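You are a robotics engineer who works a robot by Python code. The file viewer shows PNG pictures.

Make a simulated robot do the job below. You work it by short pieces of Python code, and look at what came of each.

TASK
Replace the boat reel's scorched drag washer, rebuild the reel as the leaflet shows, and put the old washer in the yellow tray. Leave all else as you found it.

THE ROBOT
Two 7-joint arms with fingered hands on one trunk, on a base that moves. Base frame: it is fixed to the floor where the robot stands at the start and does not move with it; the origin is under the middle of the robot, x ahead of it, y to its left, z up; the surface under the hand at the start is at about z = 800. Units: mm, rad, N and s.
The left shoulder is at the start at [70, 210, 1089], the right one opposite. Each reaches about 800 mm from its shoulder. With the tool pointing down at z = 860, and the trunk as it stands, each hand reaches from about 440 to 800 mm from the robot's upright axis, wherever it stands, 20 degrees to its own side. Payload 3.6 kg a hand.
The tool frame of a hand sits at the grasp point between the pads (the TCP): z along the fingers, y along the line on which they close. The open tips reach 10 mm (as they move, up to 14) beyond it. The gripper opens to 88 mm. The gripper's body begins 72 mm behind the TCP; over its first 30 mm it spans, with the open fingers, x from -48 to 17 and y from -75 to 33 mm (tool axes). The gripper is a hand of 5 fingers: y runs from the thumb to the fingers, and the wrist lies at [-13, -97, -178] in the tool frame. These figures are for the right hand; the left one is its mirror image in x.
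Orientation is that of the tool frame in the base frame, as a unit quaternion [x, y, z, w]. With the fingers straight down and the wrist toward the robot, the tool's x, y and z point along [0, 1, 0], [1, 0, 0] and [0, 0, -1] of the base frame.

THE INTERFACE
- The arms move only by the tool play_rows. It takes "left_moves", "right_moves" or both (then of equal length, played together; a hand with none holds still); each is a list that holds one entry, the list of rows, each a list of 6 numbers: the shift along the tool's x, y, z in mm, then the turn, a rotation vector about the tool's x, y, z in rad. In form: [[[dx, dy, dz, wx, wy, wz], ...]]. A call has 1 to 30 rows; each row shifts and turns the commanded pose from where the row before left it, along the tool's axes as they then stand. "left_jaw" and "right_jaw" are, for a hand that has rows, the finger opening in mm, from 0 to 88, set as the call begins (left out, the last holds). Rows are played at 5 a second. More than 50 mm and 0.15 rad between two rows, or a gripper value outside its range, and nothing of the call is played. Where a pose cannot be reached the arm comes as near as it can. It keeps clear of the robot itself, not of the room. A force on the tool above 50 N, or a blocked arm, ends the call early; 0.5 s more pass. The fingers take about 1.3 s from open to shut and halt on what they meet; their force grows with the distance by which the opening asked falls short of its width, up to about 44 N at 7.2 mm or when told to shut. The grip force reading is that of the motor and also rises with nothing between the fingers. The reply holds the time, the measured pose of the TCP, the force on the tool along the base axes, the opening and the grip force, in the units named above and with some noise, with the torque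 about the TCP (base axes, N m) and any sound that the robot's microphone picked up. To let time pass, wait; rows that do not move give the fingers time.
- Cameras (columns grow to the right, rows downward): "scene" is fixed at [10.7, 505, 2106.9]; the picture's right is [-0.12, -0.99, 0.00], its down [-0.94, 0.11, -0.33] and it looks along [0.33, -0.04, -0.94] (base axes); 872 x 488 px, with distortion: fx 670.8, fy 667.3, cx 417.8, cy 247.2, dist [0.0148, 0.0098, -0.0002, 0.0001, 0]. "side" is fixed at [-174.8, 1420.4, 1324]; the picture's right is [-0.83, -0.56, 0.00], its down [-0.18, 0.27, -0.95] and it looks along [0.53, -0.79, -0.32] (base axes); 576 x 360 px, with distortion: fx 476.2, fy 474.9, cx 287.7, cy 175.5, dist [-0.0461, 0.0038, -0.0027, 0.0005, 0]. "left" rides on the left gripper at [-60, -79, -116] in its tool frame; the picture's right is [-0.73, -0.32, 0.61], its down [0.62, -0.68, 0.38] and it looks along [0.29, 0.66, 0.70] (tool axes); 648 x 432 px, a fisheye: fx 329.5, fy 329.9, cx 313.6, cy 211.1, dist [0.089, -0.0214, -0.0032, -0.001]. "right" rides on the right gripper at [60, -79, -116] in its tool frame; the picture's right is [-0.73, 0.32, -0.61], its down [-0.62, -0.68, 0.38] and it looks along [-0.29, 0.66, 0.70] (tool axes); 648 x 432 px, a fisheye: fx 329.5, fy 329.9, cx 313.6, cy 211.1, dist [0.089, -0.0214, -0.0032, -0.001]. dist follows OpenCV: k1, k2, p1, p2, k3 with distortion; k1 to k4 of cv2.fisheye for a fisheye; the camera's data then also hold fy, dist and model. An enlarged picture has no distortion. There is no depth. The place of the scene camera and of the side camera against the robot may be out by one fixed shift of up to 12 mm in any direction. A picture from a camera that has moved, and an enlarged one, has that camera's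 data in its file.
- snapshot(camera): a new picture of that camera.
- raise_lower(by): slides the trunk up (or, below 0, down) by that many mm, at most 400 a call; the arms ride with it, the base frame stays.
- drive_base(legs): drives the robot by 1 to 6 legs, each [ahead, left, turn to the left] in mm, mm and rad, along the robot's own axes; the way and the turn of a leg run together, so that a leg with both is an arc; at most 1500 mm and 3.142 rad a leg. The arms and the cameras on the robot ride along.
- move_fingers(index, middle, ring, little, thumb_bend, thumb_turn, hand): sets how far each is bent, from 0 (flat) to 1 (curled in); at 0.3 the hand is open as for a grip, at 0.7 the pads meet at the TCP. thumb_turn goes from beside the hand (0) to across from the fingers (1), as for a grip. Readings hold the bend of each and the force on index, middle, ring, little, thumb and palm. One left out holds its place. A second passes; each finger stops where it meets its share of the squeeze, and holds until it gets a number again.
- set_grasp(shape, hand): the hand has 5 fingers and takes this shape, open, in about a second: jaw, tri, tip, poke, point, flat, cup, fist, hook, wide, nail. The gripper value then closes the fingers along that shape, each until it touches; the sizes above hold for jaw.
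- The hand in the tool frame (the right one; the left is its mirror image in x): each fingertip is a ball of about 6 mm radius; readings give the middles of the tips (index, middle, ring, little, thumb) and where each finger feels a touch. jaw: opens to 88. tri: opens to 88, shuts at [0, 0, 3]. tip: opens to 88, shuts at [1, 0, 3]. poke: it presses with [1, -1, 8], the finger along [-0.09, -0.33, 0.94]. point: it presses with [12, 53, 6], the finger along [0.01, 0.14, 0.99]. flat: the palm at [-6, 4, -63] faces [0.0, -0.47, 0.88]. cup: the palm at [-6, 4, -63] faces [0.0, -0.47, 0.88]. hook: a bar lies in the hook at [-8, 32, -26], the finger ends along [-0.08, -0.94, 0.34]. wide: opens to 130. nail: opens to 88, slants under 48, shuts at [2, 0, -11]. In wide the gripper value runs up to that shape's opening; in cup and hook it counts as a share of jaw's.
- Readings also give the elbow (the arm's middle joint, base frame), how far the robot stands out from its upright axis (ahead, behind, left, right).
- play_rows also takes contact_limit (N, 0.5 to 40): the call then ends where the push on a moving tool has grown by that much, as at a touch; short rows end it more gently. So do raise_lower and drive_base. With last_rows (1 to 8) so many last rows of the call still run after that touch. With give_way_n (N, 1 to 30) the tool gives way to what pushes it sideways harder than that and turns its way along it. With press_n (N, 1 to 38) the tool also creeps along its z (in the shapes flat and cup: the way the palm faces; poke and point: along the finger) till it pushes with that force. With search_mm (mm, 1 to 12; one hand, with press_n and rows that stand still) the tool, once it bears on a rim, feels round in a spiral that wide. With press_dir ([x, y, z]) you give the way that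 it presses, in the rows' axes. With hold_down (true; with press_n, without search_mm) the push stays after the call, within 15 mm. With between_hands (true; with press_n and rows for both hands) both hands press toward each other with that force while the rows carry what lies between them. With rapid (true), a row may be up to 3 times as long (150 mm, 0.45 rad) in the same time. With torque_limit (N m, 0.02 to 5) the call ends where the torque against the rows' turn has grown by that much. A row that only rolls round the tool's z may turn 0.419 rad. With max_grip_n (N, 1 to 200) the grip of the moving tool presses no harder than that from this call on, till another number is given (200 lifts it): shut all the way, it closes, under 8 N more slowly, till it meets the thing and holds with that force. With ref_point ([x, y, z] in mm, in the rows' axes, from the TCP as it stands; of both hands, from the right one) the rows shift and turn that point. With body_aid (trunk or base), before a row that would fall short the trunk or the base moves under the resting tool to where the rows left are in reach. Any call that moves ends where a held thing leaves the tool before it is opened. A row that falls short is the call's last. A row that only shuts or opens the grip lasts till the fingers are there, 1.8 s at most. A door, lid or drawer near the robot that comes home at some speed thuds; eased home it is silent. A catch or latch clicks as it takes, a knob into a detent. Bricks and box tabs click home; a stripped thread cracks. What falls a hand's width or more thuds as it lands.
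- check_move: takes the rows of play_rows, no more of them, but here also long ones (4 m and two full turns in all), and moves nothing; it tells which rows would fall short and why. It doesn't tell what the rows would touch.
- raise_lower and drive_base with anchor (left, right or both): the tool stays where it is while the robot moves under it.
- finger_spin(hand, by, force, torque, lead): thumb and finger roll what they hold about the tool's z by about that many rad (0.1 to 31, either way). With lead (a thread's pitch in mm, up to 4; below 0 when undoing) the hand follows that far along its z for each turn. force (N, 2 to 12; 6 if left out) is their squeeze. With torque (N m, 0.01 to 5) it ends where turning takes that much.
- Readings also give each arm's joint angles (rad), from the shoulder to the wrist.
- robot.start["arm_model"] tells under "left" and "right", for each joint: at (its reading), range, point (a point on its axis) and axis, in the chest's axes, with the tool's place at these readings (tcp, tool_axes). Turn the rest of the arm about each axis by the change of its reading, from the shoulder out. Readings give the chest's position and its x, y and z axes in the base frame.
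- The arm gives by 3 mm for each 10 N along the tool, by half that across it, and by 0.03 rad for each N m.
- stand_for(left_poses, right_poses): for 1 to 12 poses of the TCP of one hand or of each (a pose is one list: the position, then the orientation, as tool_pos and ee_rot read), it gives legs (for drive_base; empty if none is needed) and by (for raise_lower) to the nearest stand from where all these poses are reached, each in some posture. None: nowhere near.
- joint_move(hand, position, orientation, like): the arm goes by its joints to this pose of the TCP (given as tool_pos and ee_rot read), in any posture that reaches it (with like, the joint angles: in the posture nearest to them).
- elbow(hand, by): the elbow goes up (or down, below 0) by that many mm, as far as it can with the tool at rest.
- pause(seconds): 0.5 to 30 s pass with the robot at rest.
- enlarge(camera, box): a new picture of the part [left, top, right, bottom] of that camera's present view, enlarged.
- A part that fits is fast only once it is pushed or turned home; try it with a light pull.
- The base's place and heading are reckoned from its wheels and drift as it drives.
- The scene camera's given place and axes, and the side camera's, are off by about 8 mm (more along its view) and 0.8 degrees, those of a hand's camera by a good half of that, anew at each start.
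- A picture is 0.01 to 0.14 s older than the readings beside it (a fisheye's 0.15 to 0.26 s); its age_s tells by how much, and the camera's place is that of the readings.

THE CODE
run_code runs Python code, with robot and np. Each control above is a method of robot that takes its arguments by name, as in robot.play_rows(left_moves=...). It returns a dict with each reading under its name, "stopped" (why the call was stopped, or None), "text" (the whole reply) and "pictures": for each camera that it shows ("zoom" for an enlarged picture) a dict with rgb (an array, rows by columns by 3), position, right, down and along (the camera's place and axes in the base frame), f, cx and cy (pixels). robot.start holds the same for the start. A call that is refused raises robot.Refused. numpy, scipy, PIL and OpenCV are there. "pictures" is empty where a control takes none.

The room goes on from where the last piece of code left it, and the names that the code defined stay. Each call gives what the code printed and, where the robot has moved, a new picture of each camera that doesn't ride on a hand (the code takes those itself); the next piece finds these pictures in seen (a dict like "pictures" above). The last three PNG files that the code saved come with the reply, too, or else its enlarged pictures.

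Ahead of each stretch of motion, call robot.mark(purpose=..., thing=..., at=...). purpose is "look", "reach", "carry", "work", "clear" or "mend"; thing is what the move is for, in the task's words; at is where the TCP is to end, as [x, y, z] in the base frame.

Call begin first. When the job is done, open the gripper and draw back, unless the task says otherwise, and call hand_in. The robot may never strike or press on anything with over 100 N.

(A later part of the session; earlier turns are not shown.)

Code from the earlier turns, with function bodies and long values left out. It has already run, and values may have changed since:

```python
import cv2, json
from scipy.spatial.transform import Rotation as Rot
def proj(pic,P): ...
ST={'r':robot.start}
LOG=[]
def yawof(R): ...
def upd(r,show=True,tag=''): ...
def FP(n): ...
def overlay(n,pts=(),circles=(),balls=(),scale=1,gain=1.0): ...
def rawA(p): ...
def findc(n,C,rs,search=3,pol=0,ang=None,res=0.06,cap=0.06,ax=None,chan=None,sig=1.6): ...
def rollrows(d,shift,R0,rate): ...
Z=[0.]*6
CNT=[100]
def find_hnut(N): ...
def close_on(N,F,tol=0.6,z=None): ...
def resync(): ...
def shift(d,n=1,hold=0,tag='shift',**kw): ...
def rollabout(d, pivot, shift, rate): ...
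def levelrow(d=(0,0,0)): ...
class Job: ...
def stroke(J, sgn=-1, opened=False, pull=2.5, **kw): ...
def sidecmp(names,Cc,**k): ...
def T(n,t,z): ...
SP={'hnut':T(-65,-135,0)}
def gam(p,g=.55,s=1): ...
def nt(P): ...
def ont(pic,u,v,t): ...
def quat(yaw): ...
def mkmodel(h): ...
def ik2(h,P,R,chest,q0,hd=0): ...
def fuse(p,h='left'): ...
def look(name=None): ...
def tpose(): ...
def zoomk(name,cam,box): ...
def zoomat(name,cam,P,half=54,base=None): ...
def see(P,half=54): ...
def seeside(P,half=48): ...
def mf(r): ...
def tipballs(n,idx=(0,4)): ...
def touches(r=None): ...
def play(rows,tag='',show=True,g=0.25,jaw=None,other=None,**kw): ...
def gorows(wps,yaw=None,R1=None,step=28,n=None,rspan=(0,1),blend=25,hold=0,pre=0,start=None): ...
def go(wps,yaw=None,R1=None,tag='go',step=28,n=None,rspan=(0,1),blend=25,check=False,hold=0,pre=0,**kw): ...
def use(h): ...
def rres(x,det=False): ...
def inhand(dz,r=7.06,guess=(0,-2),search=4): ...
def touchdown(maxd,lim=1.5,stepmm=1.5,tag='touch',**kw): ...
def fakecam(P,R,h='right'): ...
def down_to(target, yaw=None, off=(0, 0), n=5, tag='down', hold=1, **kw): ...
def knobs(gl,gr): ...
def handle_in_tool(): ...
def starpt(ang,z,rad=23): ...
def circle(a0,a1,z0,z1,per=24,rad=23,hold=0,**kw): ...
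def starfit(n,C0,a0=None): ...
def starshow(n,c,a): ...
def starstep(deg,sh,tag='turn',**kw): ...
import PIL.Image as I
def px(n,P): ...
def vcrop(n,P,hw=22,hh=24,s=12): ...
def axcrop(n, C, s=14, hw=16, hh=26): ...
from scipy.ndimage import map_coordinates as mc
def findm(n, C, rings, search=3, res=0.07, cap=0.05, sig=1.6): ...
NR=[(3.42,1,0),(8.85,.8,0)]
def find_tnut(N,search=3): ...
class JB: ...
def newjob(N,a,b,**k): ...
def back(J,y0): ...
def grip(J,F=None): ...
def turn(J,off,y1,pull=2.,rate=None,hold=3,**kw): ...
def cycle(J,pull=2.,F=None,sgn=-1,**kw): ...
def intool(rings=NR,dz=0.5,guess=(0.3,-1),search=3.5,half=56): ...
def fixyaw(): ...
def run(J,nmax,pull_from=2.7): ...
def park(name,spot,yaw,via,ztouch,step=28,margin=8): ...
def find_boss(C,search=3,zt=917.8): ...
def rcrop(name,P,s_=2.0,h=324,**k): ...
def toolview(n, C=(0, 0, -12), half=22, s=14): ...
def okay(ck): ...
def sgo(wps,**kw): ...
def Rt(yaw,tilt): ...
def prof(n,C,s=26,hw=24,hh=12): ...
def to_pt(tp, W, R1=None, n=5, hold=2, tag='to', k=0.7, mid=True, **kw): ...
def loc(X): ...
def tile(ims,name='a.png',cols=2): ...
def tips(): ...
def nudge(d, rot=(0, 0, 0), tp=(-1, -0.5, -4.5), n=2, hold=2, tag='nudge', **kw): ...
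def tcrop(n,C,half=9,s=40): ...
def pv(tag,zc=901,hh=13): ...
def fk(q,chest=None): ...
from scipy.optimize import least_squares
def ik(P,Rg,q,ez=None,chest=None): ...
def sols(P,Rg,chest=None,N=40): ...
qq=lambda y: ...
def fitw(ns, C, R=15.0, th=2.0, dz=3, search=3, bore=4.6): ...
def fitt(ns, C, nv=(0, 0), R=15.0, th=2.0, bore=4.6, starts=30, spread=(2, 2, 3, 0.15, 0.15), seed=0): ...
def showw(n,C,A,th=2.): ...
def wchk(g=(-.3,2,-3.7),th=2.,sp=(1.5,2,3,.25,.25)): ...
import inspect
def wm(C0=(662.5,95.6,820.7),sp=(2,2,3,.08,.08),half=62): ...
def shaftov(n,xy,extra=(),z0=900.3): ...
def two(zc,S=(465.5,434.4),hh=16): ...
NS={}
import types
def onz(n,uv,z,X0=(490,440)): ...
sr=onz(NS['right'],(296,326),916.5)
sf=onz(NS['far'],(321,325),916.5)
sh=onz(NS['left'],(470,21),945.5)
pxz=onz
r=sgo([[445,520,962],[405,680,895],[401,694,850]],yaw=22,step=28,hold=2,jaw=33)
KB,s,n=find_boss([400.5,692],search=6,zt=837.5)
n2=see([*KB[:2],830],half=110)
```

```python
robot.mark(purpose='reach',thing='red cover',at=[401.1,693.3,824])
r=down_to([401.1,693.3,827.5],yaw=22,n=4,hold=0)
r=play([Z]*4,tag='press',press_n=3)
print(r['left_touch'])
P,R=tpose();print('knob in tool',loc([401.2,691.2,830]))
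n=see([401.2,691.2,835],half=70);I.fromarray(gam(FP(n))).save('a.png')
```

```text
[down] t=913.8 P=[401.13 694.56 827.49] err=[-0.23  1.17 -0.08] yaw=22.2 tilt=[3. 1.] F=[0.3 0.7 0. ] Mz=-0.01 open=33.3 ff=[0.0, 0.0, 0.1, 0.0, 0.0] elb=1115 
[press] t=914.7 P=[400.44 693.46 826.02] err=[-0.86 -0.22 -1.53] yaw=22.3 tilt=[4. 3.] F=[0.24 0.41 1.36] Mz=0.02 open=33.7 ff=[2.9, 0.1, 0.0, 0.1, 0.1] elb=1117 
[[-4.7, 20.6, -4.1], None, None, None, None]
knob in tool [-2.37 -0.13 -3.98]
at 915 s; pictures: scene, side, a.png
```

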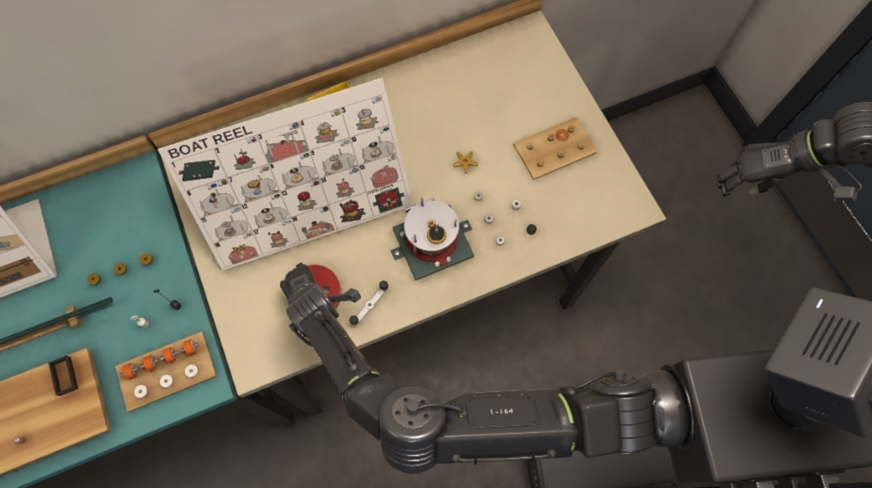

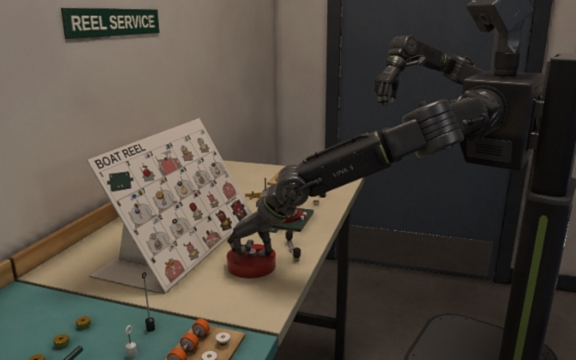

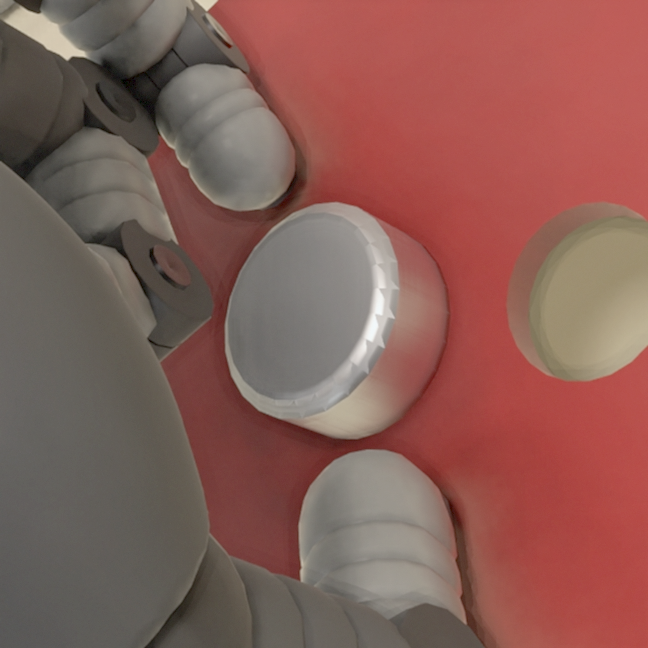

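```python
r=play([Z]*5,tag='close',jaw=0,max_grip_n=7,press_n=3)
print(r['left_touch'],r['left_fingertips'])
if r['left_finger forces'][0]>3 and r['left_finger forces'][4]>3:
    robot.mark(purpose='carry',thing='red cover',at=[400.5,693.5,838])
    r=shift([0,0,12],n=4,tag='lift',hold=2) if 'hold' in inspect.signature(shift).parameters else play([[0,0,-3,0,0,0]]*4+[Z,Z],tag='lift')
    print(r['left_touch'],r['left_fingertips'])
P,R=tpose()
n=see(P+R@np.array([-14,0,-4]),half=120);I.fromarray(gam(FP(n))).save('a.png')
```

```text
[close] t=916.7 P=[399.99 693.19 824.77] err=[-0.45 -0.27 -1.25] yaw=22.1 tilt=[2. 0.] F=[0.48 0.76 2.53] Mz=-0.06 open=18.0 ff=[8.6, 0.0, 0.0, 0.0, 7.2] elb=1114 
[[-3.4, 10.0, -9.4], None, None, None, [-2.6, -11.2, -10.7]] [[-2.0, 14.3, -11.0], [7.2, -3.5, -46.9], [21.1, -7.0, -52.5], [30.1, -7.9, -56.5], [-1.5, -15.7, -12.0]]
[lift] t=918.2 P=[400.26 692.17 836.43] err=[ 0.27 -1.02 -0.35] yaw=22.1 tilt=[1. 0.] F=[-0.13 -0.31 -1.31] Mz=0.02 open=17.2 ff=[5.7, 0.0, 0.0, 0.0, 5.7] elb=1125 
[[-1.8, 10.2, -9.8], None, None, None, [-2.8, -11.3, -10.6]] [[-1.6, 14.0, -10.1], [6.5, -2.1, -49.0], [21.3, -3.9, -55.1], [30.4, -4.5, -59.6], [-1.5, -15.7, -12.0]]
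at 918 s; pictures: scene, side, a.png
```

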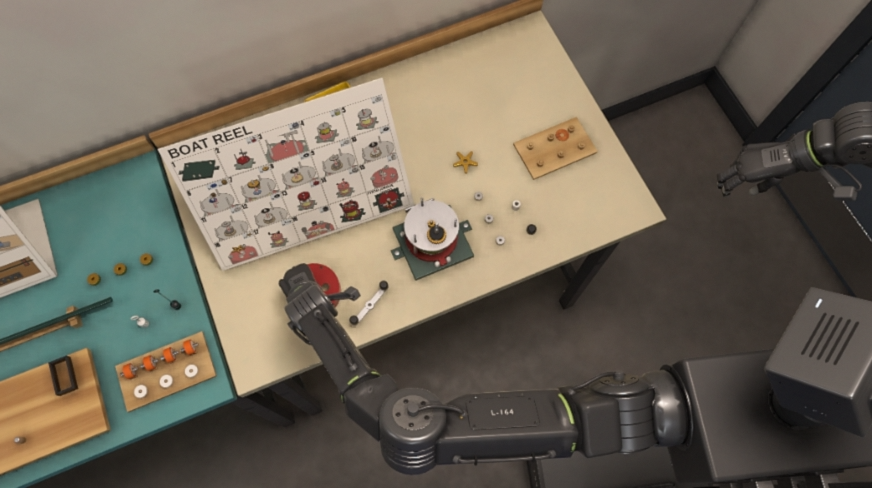

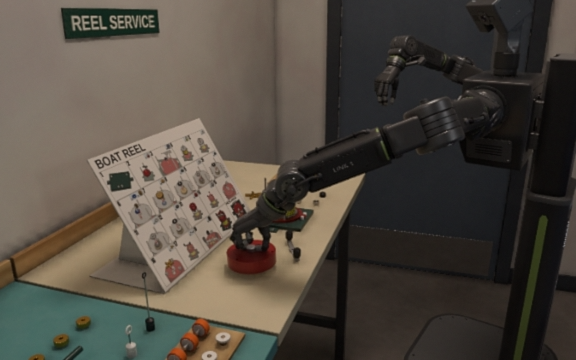

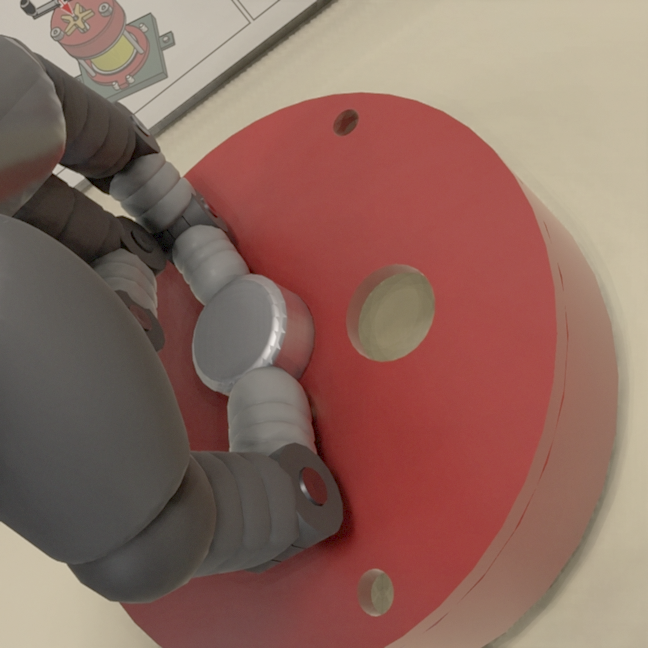

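```python
from scipy.optimize import minimize
a65=np.radians(115)
CR=[((0,0,0),54.1,2.),((-26.1,0,0),8.63,1.),((47.1*np.cos(a65),47.1*np.sin(a65),0),3.05,.7),((47.1*np.cos(a65),-47.1*np.sin(a65),0),3.05,.7)]
def fitcov(ns,C,A,spread=(1.5,1.5,2,.05,.05,.03),rings=CR,N=600,sig=(3,1.3)):
    x=np.zeros(6);rg=np.random.default_rng(1);sp=np.array(spread)
    for it,sg in enumerate(sig):
        G=[]
        for k in ns:
            q=FP(k);L=cv2.GaussianBlur(np.log(np.asarray(q['rgb']).astype(np.float32)+12),(0,0),sg);gy,gx=np.gradient(L,axis=(0,1));G.append((q,gx,gy))
        a=np.radians(np.arange(0,360,6));U=np.c_[np.cos(a),np.sin(a),0*a];V=np.c_[-U[:,1],U[:,0],0*a]
        X0=np.vstack([np.array(c)+r_*U for c,r_,w in rings]);V0=np.vstack([V]*len(rings));W=np.repeat([w for c,r_,w in rings],len(a))
        def sc(x):
            B=A@Rot.from_rotvec(x[3:]).as_matrix();X=C+x[:3]+X0@B.T;t=0
            for q,gx,gy in G:
                uv=proj(q,X);tv=proj(q,X+.1*V0@B.T)-uv;m=np.c_[tv[:,1],-tv[:,0]];m/=np.linalg.norm(m,axis=1)[:,None]
                g=np.stack([mc(gx[...,k],[uv[:,1],uv[:,0]],order=1)*m[:,0]+mc(gy[...,k],[uv[:,1],uv[:,0]],order=1)*m[:,1] for k in range(3)],-1)
                t+=(W*np.tanh(np.sqrt((g**2).mean(1))/(.12/sg))).sum()/W.sum()
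            return t/len(G)
        cand=[x]+([x+sp*rg.uniform(-1,1,6) for i in range(N)] if it==0 else []);cand.sort(key=lambda x:-sc(x));out=[]
        for x in cand[:4]:
            for rep in range(2):
                m=minimize(lambda x:-sc(x),x,method='Nelder-Mead',options=dict(initial_simplex=x+np.r_[np.zeros((1,6)),np.diag([.4,.4,.6,.012,.012,.008])],xatol=.002,fatol=1e-5,maxfev=900));x=m.x
            out.append((-m.fun,tuple(m.x)))
        s,x=max(out);x=np.array(x)
    return C+x[:3],A@Rot.from_rotvec(x[3:]).as_matrix(),round(s,2)
def showcov(n,C,A): return gam(overlay(n,circles=[(C+A@np.array(c),r_,A) for c,r_,w in CR]))
Rz=lambda d:Rot.from_rotvec([0,0,np.radians(d)]).as_matrix()
def covinfo(C,A):
    P,R=tpose();print('cover',np.round(C,1),'axis',round(np.degrees(np.arctan2(A[1,0],A[0,0])),1),'normal deg',np.round(np.degrees(A[:2,2]),1),'in tool',np.round(loc(C),1))
P,R=tpose()
CC,CA,s=fitcov([n],P+R@np.array([-2.3,-.5,-3.5]),Rz(85),spread=(2,2,3,.1,.1,.05),N=2500);print(s);covinfo(CC,CA)
I.fromarray(showcov(n,CC,CA)).save('a.png')
```

```text
0.67
cover [400.4 689.5 841.1] axis 89.1 normal deg [1.5 0.8] in tool [-2.5 -0.9 -4.6]
at 918 s; pictures: a.png
```

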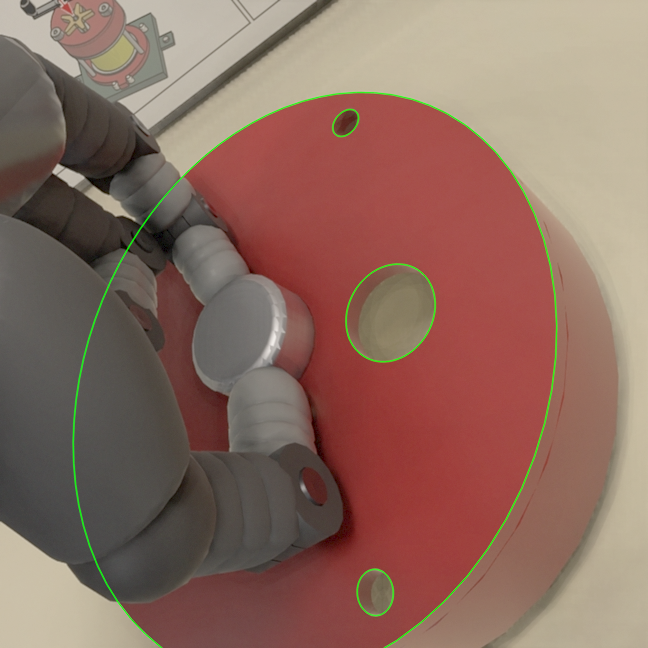

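```python
P,R=tpose();CT=R.T@(CC-P);CAT=R.T@CA
RC=np.array([490.2,442.6])
def covgoal(z,xy=None,head=15.7):
    xy=RC if xy is None else xy
    R1=Rz(head)@CAT.T;return np.r_[xy,z]-R1@CT,R1
G1,R1=covgoal(981)
print(G1,np.degrees(yawof(R1)),R1[:,2])
robot.mark(purpose='carry',thing='red cover',at=[float(x) for x in covgoal(910)[0]])
wps=[[401,692,885],[420,615,955],[468,485,980],G1]
r=sgo(wps,R1=R1,step=18,rspan=(0.2,0.95),hold=2,blend=30)
print(r['left_joint angles'])
P,R=tpose()
n=see(P+R@np.array([-14,0,-4]),half=120)
CC,CA,s=fitcov([n],P+R@CT,R@CAT,spread=(1.5,1.5,2,.06,.06,.06),N=1500);print(s);covinfo(CC,CA)
CNT[0]+=1;rn='R%d'%CNT[0];zoomat(rn,'right',[490,442,940],half=54)
tile([showcov(n,CC,CA),showcov(rn,CC,CA)],'a.png',cols=2)
```

```text
[492.83 443.37 976.41] -51.263847099794084 [ 0.02 -0.02 -1.  ]
[go] t=923.9 P=[493.48 444.41 974.54] err=[ 0.64  1.04 -1.87] yaw=-51.3 tilt=[ 21. -23.] F=[ 0.16  0.04 -1.72] Mz=-0.03 open=16.6 ff=[6.9, 0.1, 0.1, 0.0, 6.8] elb=1071 
[1.101, 1.365, -0.813, 1.429, 1.943, -1.398, -0.855]
0.72
cover [490.9 444.2 978.5] axis 14.5 normal deg [-0.3  0.4] in tool [-2.1 -1.3 -4. ]
at 924 s; pictures: scene, side, a.png
```

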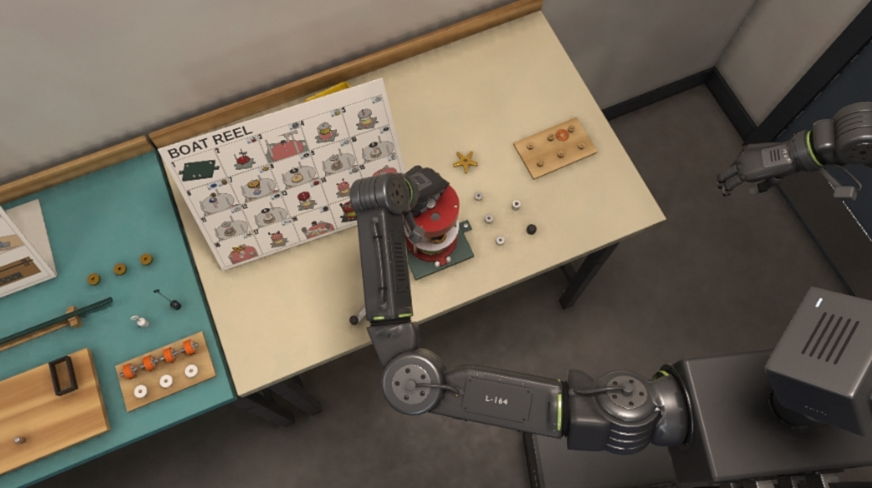

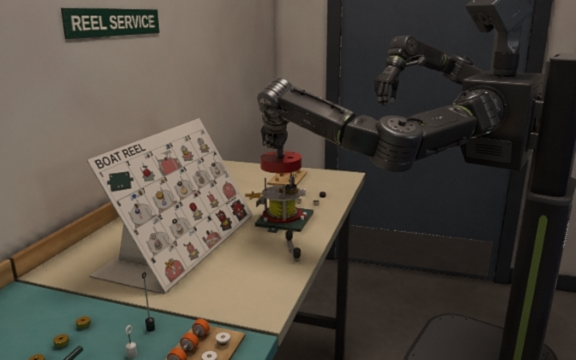

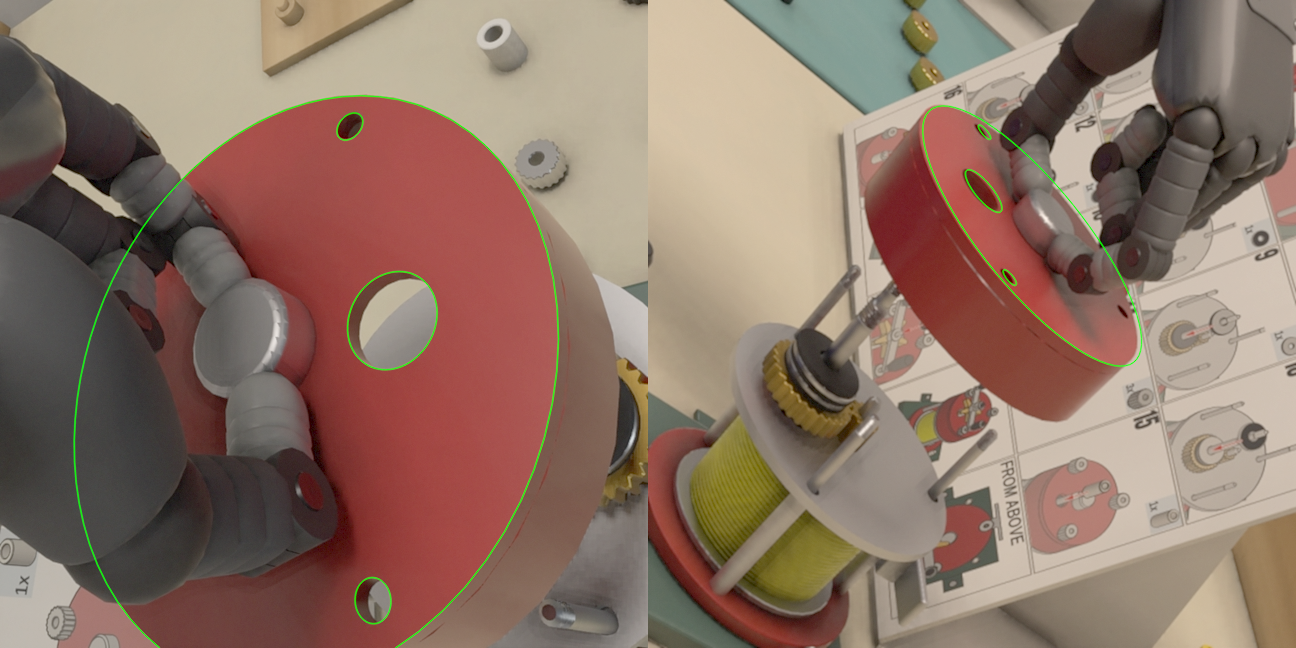

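```python
sl=pxz(n,(550,610),916.5);print('left stud',sl)
def covmove(z,xy=None,head=15.7,n=4,hold=2,tag='cover',k=1.0,**kw):
    # move by the difference between the measured cover pose and its goal
    xy=RC if xy is None else xy
    P,R=tpose();Cn=P+R@CT;An=R@CAT
    rot=Rot.from_matrix(R.T@(Rz(head)@An.T)@R).as_rotvec()
    d=np.r_[xy,z]-Cn
    return nudge(d,rot=k*rot,tp=CT,n=n,hold=hold,tag=tag,**kw)
P,R=tpose();CT=R.T@(CC-P);CAT=R.T@CA
def covlook(zs=930):
    global CC,CA,CT,CAT
    P,R=tpose()
    n=see(P+R@np.array([-14,0,-4]),half=120)
    CC,CA,s=fitcov([n],P+R@CT,R@CAT,spread=(1.,1.,1.5,.04,.04,.04),N=700);print(s);covinfo(CC,CA)
    CT=R.T@(CC-P);CAT=R.T@CA
    CNT[0]+=1;rn='R%d'%CNT[0];zoomat(rn,'right',[490,442,zs],half=54)
    tile([showcov(n,CC,CA),gam(FP(rn))],'a.png',cols=2);return n,rn
r=covmove(948,n=6,contact_limit=1.5)
n,rn=covlook()
```

```text
left stud [458.21 477.45 916.5 ]
[cover] t=925.7 P=[492.86 442.17 944.9 ] err=[ 0.75  0.34 -1.02] yaw=-50.4 tilt=[ 20. -16.] F=[ 0.18 -0.29 -1.46] Mz=0.0 open=16.6 ff=[7.0, 0.0, 0.1, 0.0, 6.8] elb=1071 
0.71
cover [490.4 441.8 949. ] axis 15.7 normal deg [ 0.2 -0.2] in tool [-2.1 -1.2 -4.2]
at 926 s; pictures: scene, side, a.png
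```

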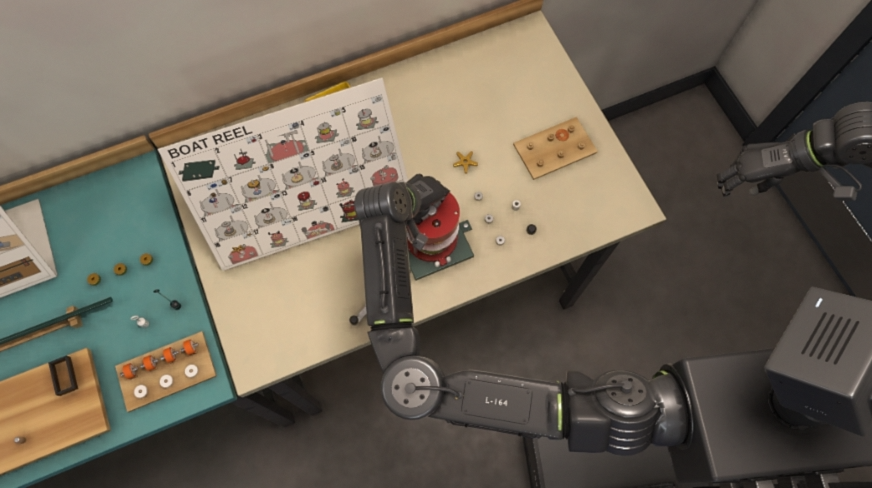

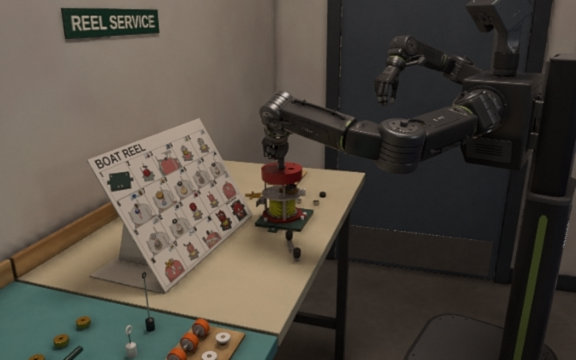

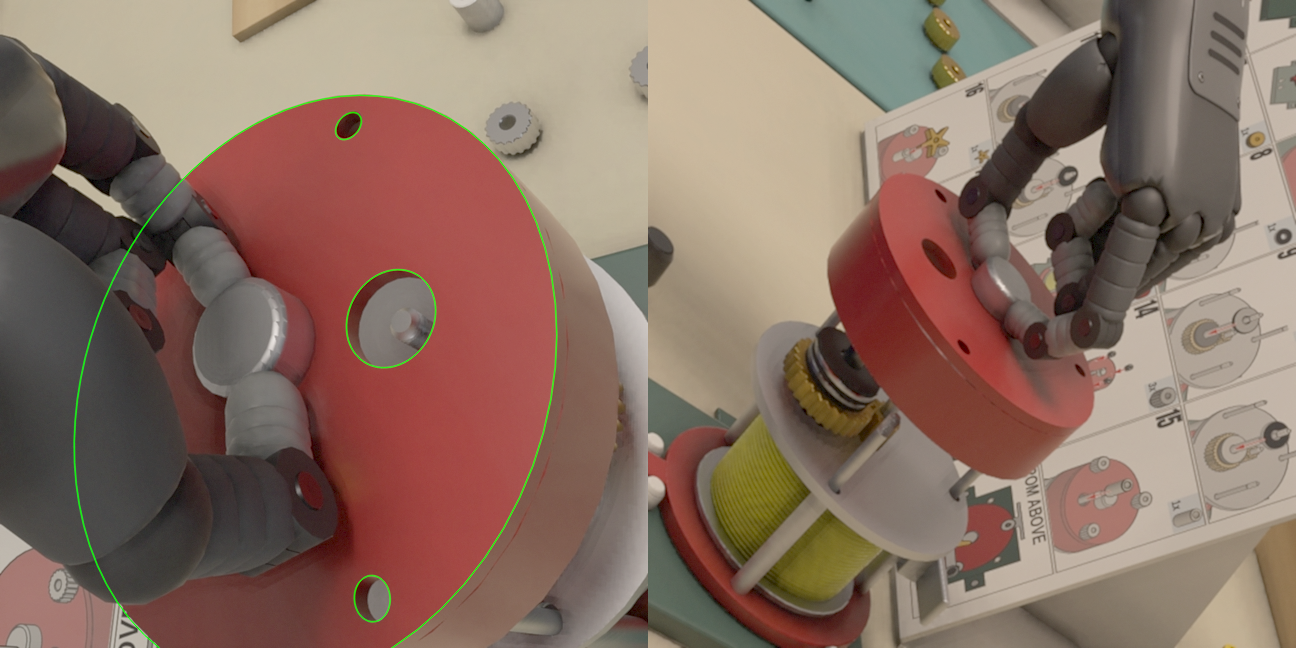

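```python
tip=pxz(n,(401,320),945.5);hc=CC+CA@np.array([-26.1,0,0]);print('tip',tip,'hole',hc)
H={'left':CC+CA@np.array(CR[2][0]),'right':CC+CA@np.array(CR[3][0]),'far':CC+CA@np.array([47.1,0,0])};print(H)
ims=[prof(rn,[*H[k][:2],916],s=9,hw=16,hh=42) for k in H]
for im in ims: cv2.line(im,(16*9,0),(16*9,im.shape[0]),(0,255,0),1)
b=prof(n,[*H['left'][:2],916],s=9,hw=16,hh=42);cv2.line(b,(16*9,0),(16*9,b.shape[0]),(0,255,0),1)
I.fromarray(np.hstack(ims+[b])).save('a.png')
```

```text
tip [465.05 434.14 945.5 ] hole [465.23 434.76 949.08]
{'left': array([459.64, 477.53, 949.23]), 'right': array([482.75, 395.34, 948.9 ]), 'far': array([535.7 , 454.58, 948.93])}
at 926 s; pictures: a.png
```

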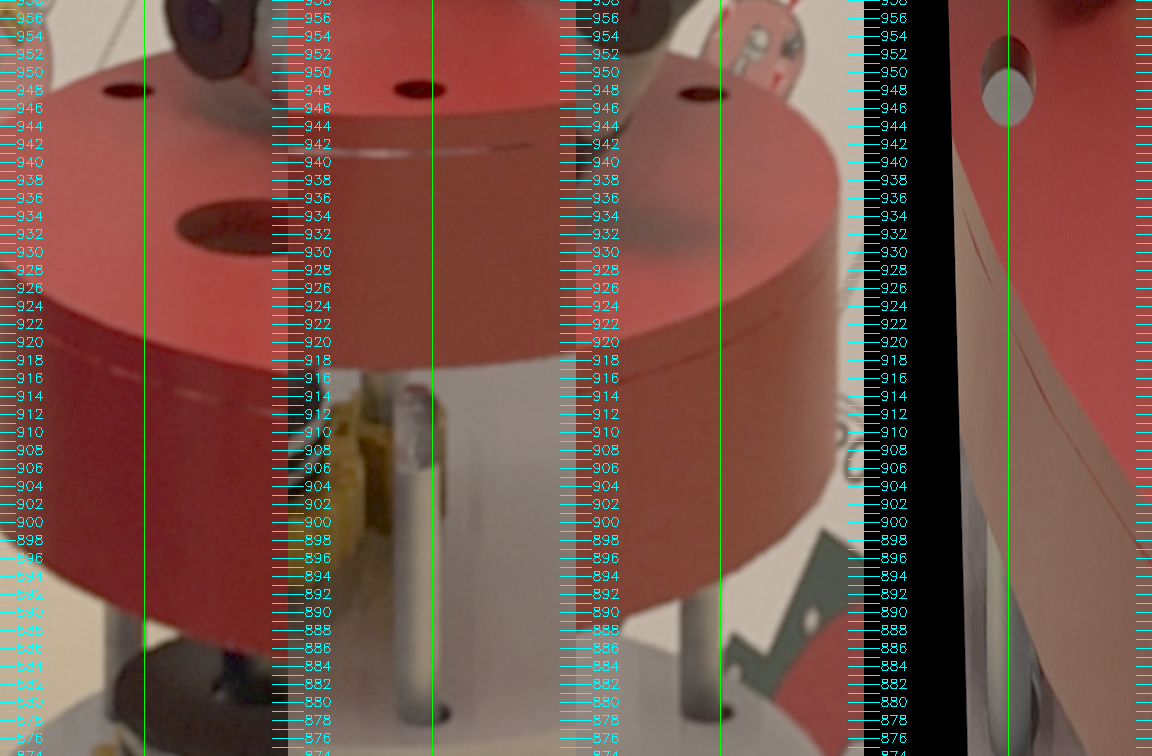

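```python
RC=np.array([490.15,441.6])
r=covmove(921,head=15.8,n=6,hold=1,contact_limit=1.2)
if not r['stopped']:
    r=covmove(907.5,head=15.8,n=8,hold=1,contact_limit=1.2,k=0)
n,rn=covlook(900)
```

```text
[cover] t=927.4 P=[492.18 442.04 916.52] err=[ 0.07  0.36 -1.13] yaw=-49.9 tilt=[ 16. -19.] F=[-1.1  0.3 -1.6] Mz=0.01 open=16.6 ff=[6.9, 0.1, 0.1, 0.0, 6.8] elb=1067 
[cover] t=929.9 P=[493.31 441.89 904.65] err=[0.76 0.3  0.16] yaw=-49.9 tilt=[ 17. -19.] F=[ 0.   0.5 -1.8] Mz=0.03 open=16.7 ff=[6.9, 0.1, 0.0, 0.0, 6.9] elb=1065 ["stopped in row 9 (left hand): the force on the tool changed by as much as was asked; the commanded pose now lies on the row's line, as far along as the tool got"]
0.64
cover [490.8 441.5 908.8] axis 16.1 normal deg [ 0.1 -0.2] in tool [-2.2 -1.2 -4.2]
at 930 s; pictures: scene, side, a.png
```

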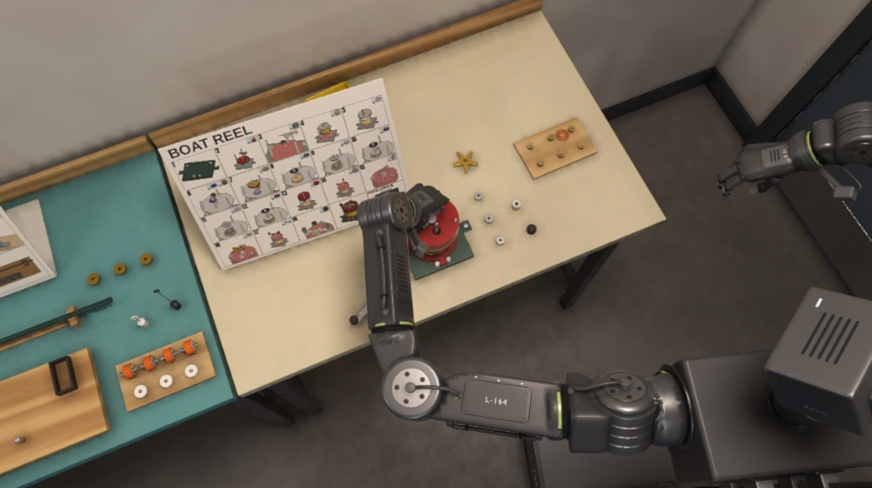

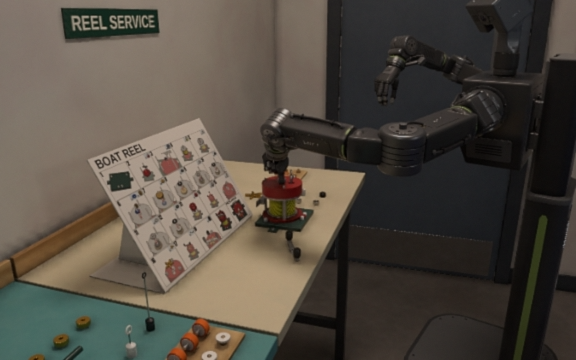

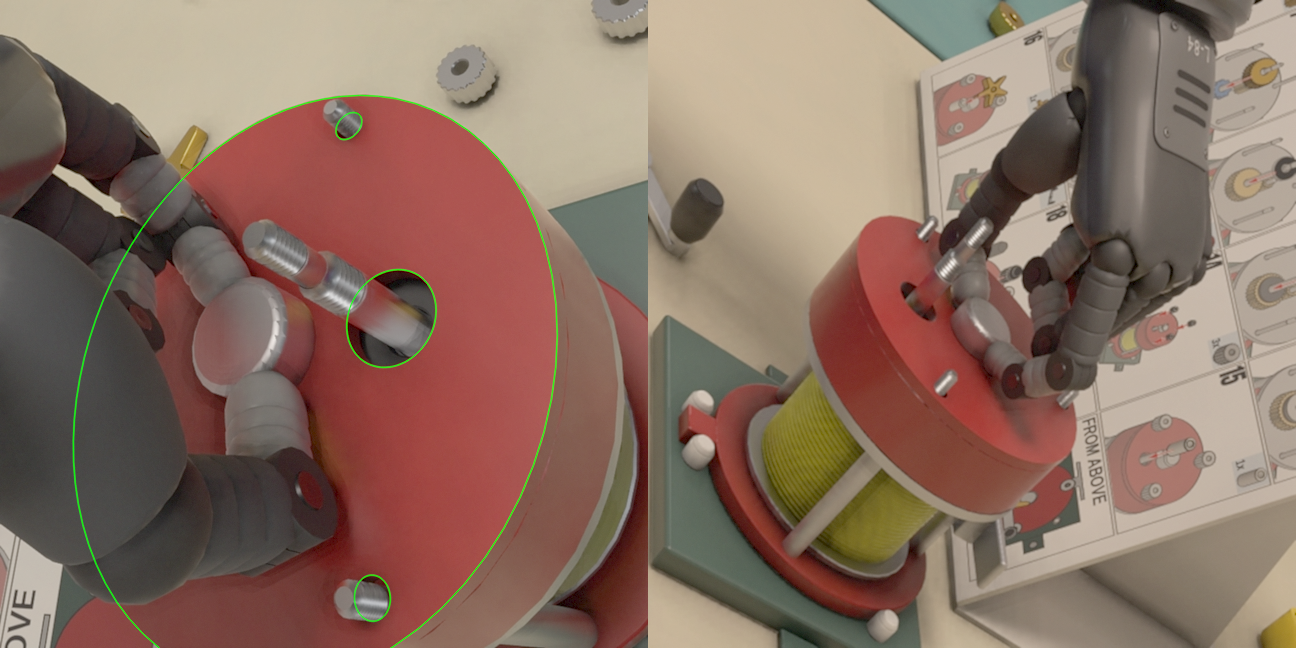

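```python
robot.mark(purpose='work',thing='red cover',at=[493,442,904])
r=play([Z]*3,tag='seat',press_n=2)
robot.mark(purpose='clear',thing='red cover',at=[493,442,955])
r=play([Z],tag='open',jaw=30)
r=sgo([[493.5,442,925],[494,441,958]],step=16,hold=2,blend=5)
n=see([485,440,910],half=110)
CC,CA,s=fitcov([n],np.array([490.5,441.8,908.6]),Rz(16),spread=(1.5,1.5,2,.02,.02,.03),N=700);print(s);covinfo(CC,CA)
CNT[0]+=1;rn='R%d'%CNT[0];zoomat(rn,'right',[490,442,890],half=54)
tile([showcov(n,CC,CA),gam(FP(rn))],'a.png',cols=2)
print(NR,SP)
```

```text
[seat] t=930.6 P=[493.31 442.47 904.44] err=[-0.    0.58 -0.21] yaw=-49.9 tilt=[ 17. -19.] F=[ 0.17  0.11 -1.04] Mz=0.0 open=16.7 ff=[7.4, 0.0, 0.0, 0.0, 7.3] elb=1065 
[open] t=932.3 P=[492.68 442.3  904.12] err=[-0.64 -0.17 -0.32] yaw=-49.9 tilt=[ 16. -19.] F=[ 0.19 -0.11  1.11] Mz=-0.02 open=28.0 ff=[0.1, 0.0, 0.1, 0.0, 0.5] elb=1065 
[go] t=934.0 P=[493.63 440.88 956.16] err=[-0.37 -0.12 -1.84] yaw=-49.9 tilt=[ 16. -19.] F=[ 0.02 -0.09 -0.05] Mz=0.01 open=30.5 ff=[0.0, 0.0, 0.0, 0.1, 0.1] elb=1071 
0.8
cover [491.6 442.4 909.1] axis 16.2 normal deg [-0.2  0. ] in tool [-0.6 -3.7 46.9]
[(3.42, 1, 0), (8.85, 0.8, 0)] {'hnut': array([483.13, 232.65, 817.44]), 'handle': array([364.73, 583.89,   0.  ]), 'star': array([638.01, 340.92, 810.71]), 'star_yaw': np.float64(10.391003186334807), 'nutL': array([467.26, 301.51, 813.18]), 'nutR': array([518.39, 317.82, 813.04]), 'nutF': array([573.69, 331.84, 813.9 ]), 'cover': array([400.66, 692.84, 825.85]), 'sleeve': array([541.6, 257.2, 822. ]), 'sleeve_yaw': 9.7}
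at 934 s; pictures: scene, side, a.png
```

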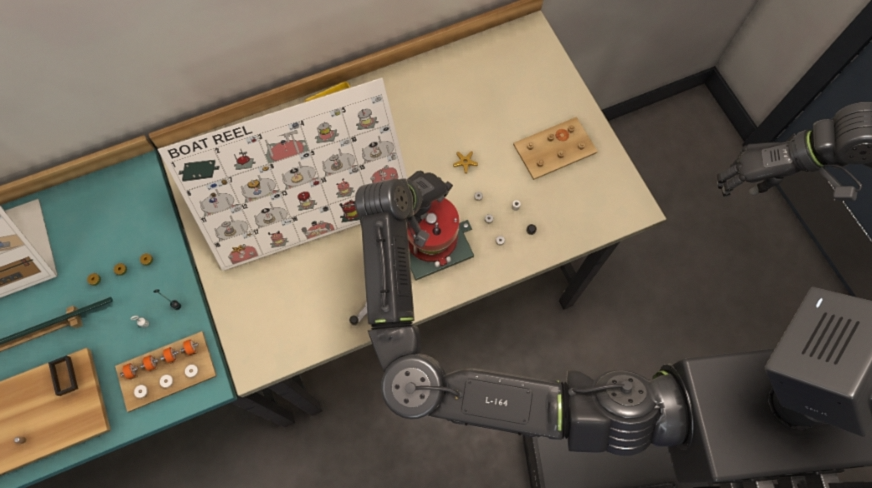

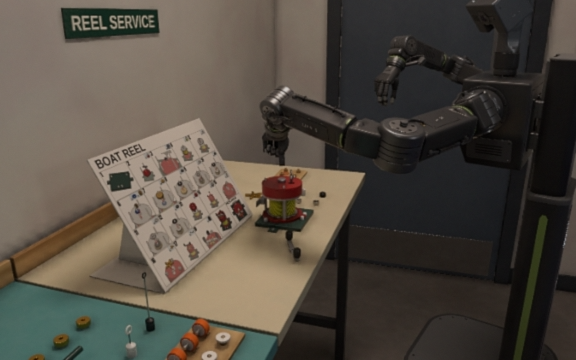

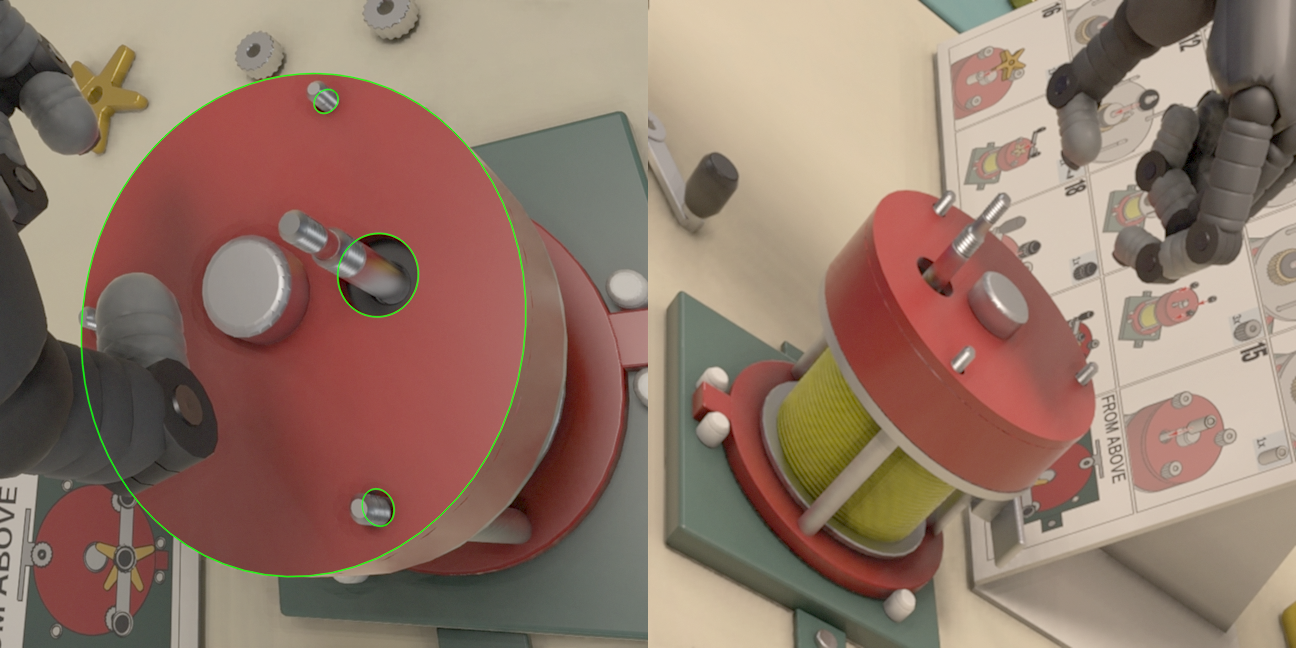

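```python
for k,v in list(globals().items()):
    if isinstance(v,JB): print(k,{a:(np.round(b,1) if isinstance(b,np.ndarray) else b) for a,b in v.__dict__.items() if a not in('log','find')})
def pl(i0,i1):
    for i in range(i0,i1):
        t,r_=LOG[i][0],LOG[i][1]
        Rq=Rot.from_quat(r_['left_ee_rot']).as_matrix()
        print(i,t,r_['time_s'],np.round(r_.get('P',r_['left_tool_pos']),1),round(np.degrees(yawof(Rq))),r_['left_shape'],r_['left_opening'],r_['left_finger forces'][0],r_['left_finger forces'][1],r_['left_finger forces'][4],'Mz',r_['left_moment'][2],np.round(r_['left_joint angles'],1),round(r_['left_elbow'][2]),'S' if r_['stopped'] else '')
ii=[i for i,l in enumerate(LOG) if 'left_tool_pos' in l[1] and np.linalg.norm(np.array(l[1]['left_tool_pos'])-[518,318,813])<6];print(ii)
pl(ii[0]-12,ii[0]+14)
```

```text
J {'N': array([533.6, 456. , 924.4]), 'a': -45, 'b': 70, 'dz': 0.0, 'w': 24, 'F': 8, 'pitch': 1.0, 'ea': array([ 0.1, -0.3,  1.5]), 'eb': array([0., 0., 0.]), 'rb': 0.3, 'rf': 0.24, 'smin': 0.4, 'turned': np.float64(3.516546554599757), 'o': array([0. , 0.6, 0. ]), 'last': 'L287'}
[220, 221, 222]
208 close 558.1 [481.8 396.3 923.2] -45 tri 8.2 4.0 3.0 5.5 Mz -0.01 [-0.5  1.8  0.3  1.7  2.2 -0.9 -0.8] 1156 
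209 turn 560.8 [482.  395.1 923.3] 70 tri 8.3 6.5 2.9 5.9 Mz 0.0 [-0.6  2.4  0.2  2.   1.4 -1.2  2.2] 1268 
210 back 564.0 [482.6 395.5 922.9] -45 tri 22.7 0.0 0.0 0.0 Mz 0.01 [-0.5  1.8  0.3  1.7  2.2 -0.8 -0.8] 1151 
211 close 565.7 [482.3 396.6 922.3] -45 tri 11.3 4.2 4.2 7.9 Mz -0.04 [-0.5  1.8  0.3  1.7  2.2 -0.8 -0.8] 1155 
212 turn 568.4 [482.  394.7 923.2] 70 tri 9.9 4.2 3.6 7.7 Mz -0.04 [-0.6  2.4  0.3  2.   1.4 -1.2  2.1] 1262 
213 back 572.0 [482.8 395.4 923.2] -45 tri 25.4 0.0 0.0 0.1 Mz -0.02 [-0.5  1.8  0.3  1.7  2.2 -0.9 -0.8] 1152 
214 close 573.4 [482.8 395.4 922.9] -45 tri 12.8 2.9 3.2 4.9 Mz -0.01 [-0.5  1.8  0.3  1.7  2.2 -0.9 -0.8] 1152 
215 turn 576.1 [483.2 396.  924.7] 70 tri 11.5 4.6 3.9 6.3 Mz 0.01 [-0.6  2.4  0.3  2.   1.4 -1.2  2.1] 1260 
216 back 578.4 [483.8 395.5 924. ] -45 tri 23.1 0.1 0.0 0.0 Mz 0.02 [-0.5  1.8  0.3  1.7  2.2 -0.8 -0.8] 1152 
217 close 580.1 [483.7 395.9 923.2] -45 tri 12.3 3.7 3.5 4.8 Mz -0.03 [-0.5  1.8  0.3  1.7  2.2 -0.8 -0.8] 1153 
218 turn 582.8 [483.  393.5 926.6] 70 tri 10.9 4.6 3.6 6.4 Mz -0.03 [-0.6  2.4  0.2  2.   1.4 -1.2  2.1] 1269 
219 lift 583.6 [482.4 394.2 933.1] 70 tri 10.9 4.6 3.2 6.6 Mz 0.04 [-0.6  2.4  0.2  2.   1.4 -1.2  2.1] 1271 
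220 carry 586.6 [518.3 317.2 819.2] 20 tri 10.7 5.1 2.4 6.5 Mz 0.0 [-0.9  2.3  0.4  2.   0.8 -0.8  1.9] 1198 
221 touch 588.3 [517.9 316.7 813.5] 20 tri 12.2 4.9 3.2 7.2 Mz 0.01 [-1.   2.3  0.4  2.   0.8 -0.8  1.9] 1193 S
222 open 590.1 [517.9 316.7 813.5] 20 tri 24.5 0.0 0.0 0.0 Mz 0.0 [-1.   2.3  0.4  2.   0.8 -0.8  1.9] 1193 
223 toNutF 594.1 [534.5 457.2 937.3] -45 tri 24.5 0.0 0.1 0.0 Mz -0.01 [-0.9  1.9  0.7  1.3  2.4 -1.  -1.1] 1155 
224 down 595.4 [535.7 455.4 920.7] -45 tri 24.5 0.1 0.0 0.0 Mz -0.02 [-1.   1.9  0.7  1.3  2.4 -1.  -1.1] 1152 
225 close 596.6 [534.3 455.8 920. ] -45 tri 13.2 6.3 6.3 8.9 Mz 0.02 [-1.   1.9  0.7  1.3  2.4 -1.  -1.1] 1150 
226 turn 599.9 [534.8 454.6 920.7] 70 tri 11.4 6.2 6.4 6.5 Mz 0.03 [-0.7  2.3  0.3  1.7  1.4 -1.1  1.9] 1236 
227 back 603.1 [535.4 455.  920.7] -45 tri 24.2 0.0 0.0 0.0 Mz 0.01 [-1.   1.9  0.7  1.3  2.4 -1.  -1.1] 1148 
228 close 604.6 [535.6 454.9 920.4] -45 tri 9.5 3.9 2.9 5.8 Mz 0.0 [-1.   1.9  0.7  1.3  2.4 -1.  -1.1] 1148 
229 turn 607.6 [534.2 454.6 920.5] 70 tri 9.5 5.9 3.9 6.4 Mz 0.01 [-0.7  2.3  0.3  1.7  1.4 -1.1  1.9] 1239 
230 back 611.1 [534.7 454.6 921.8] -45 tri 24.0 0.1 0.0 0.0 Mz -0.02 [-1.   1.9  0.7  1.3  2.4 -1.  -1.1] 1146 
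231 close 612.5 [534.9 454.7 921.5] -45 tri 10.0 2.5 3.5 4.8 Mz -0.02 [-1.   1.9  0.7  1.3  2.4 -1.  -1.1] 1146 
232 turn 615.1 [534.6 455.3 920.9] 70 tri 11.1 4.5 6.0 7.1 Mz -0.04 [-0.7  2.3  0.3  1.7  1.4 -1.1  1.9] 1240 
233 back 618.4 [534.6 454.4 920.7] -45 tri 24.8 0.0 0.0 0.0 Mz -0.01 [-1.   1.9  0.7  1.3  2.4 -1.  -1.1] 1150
at 934 s; pictures: none, as the robot has not moved
```

```python
for i,l in enumerate(LOG):
    tx=l[1].get('text','')
    if 'roll' in tx or 'stroke' in tx: print(i,l[0],l[1]['time_s'],l[1].get('left_shape'),[x for x in tx.split('\n') if 'roll' in x or 'stroke' in x])
print(sorted(set(l[1].get('left_shape') for l in LOG if 'left_shape' in l[1])))
for k in ('nutL','nutR','nutF'):
    p=SP[k]
    for yaw in (-30,-10,20):
        print(k,yaw,go([[494,400,958],[*p[:2],880],[*p[:2],814]],yaw=yaw,check=True,step=24))
print(ST['r']['left_joint angles'])
```

```text
5 spin 67.1 tip ['fingers rolled: -6.301', 'strokes: 7']
['fingers', 'nail', 'poke', 'tip', 'tri', 'wide']
nutL -30 every row is in reach
nutL -10 every row is in reach
nutL 20 every row is in reach
nutR -30 every row is in reach
nutR -10 every row is in reach
nutR 20 every row is in reach
nutF -30 every row is in reach
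nutF -10 every row is in reach
nutF 20 every row is in reach
[1.028, 1.384, -0.801, 1.47, 1.937, -1.33, -0.838]
at 934 s; pictures: scene, side
```

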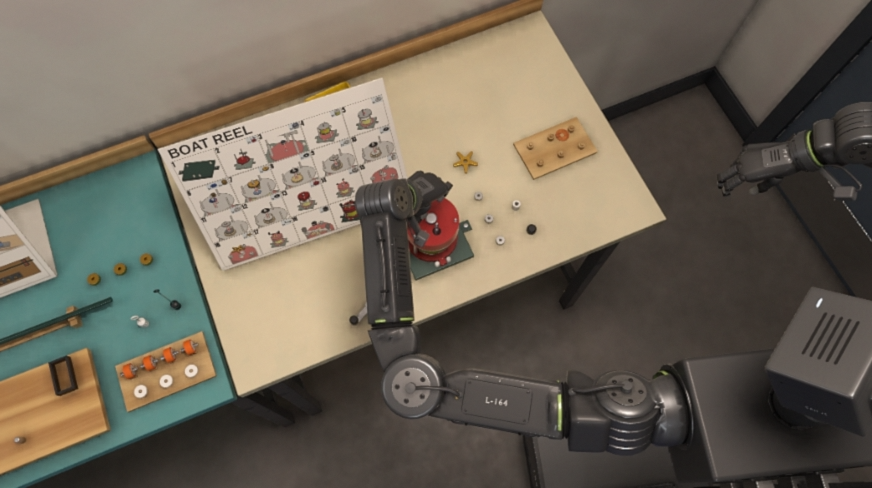

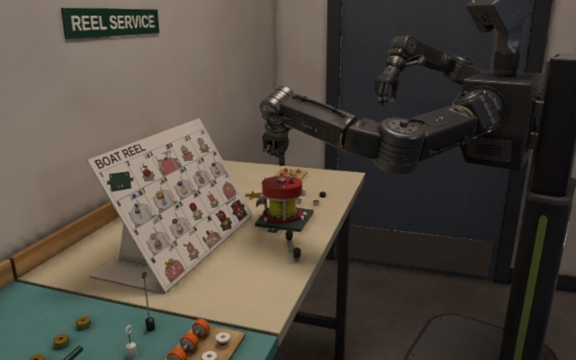

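```python
robot.mark(purpose='reach',thing='thumb nut',at=[518.4,317.5,813.5])
upd(robot.set_grasp(shape='tri',hand='left'),tag='tri',show=False)
p=SP['nutR']
r=sgo([[500,390,958],[516,325,890],[*p[:2],836]],yaw=20,step=24,hold=2,jaw=26,max_grip_n=20)
print(r['left_joint angles'])
N,s,n=find_tnut([*p[:2],813.3],search=5);print(N,s,loc(N))
I.fromarray(gam(overlay(n,circles=[(N,3.42),(N,8.85)]))).save('a.png')
```

```text
[go] t=938.6 P=[518.7  317.65 835.38] err=[ 0.32 -0.16 -0.62] yaw=20.0 tilt=[ 2. -1.] F=[-0.04  0.62 -0.16] Mz=-0.01 open=25.4 ff=[0.1, 0.0, 0.0, 0.1, 0.1] elb=1012 
[0.88, 1.161, -1.021, 2.014, 0.696, -1.328, 1.199]
[518.74 318.1  813.3 ] 0.58 [ 0.43  0.14 22.08]
at 939 s; pictures: scene, side, a.png
```

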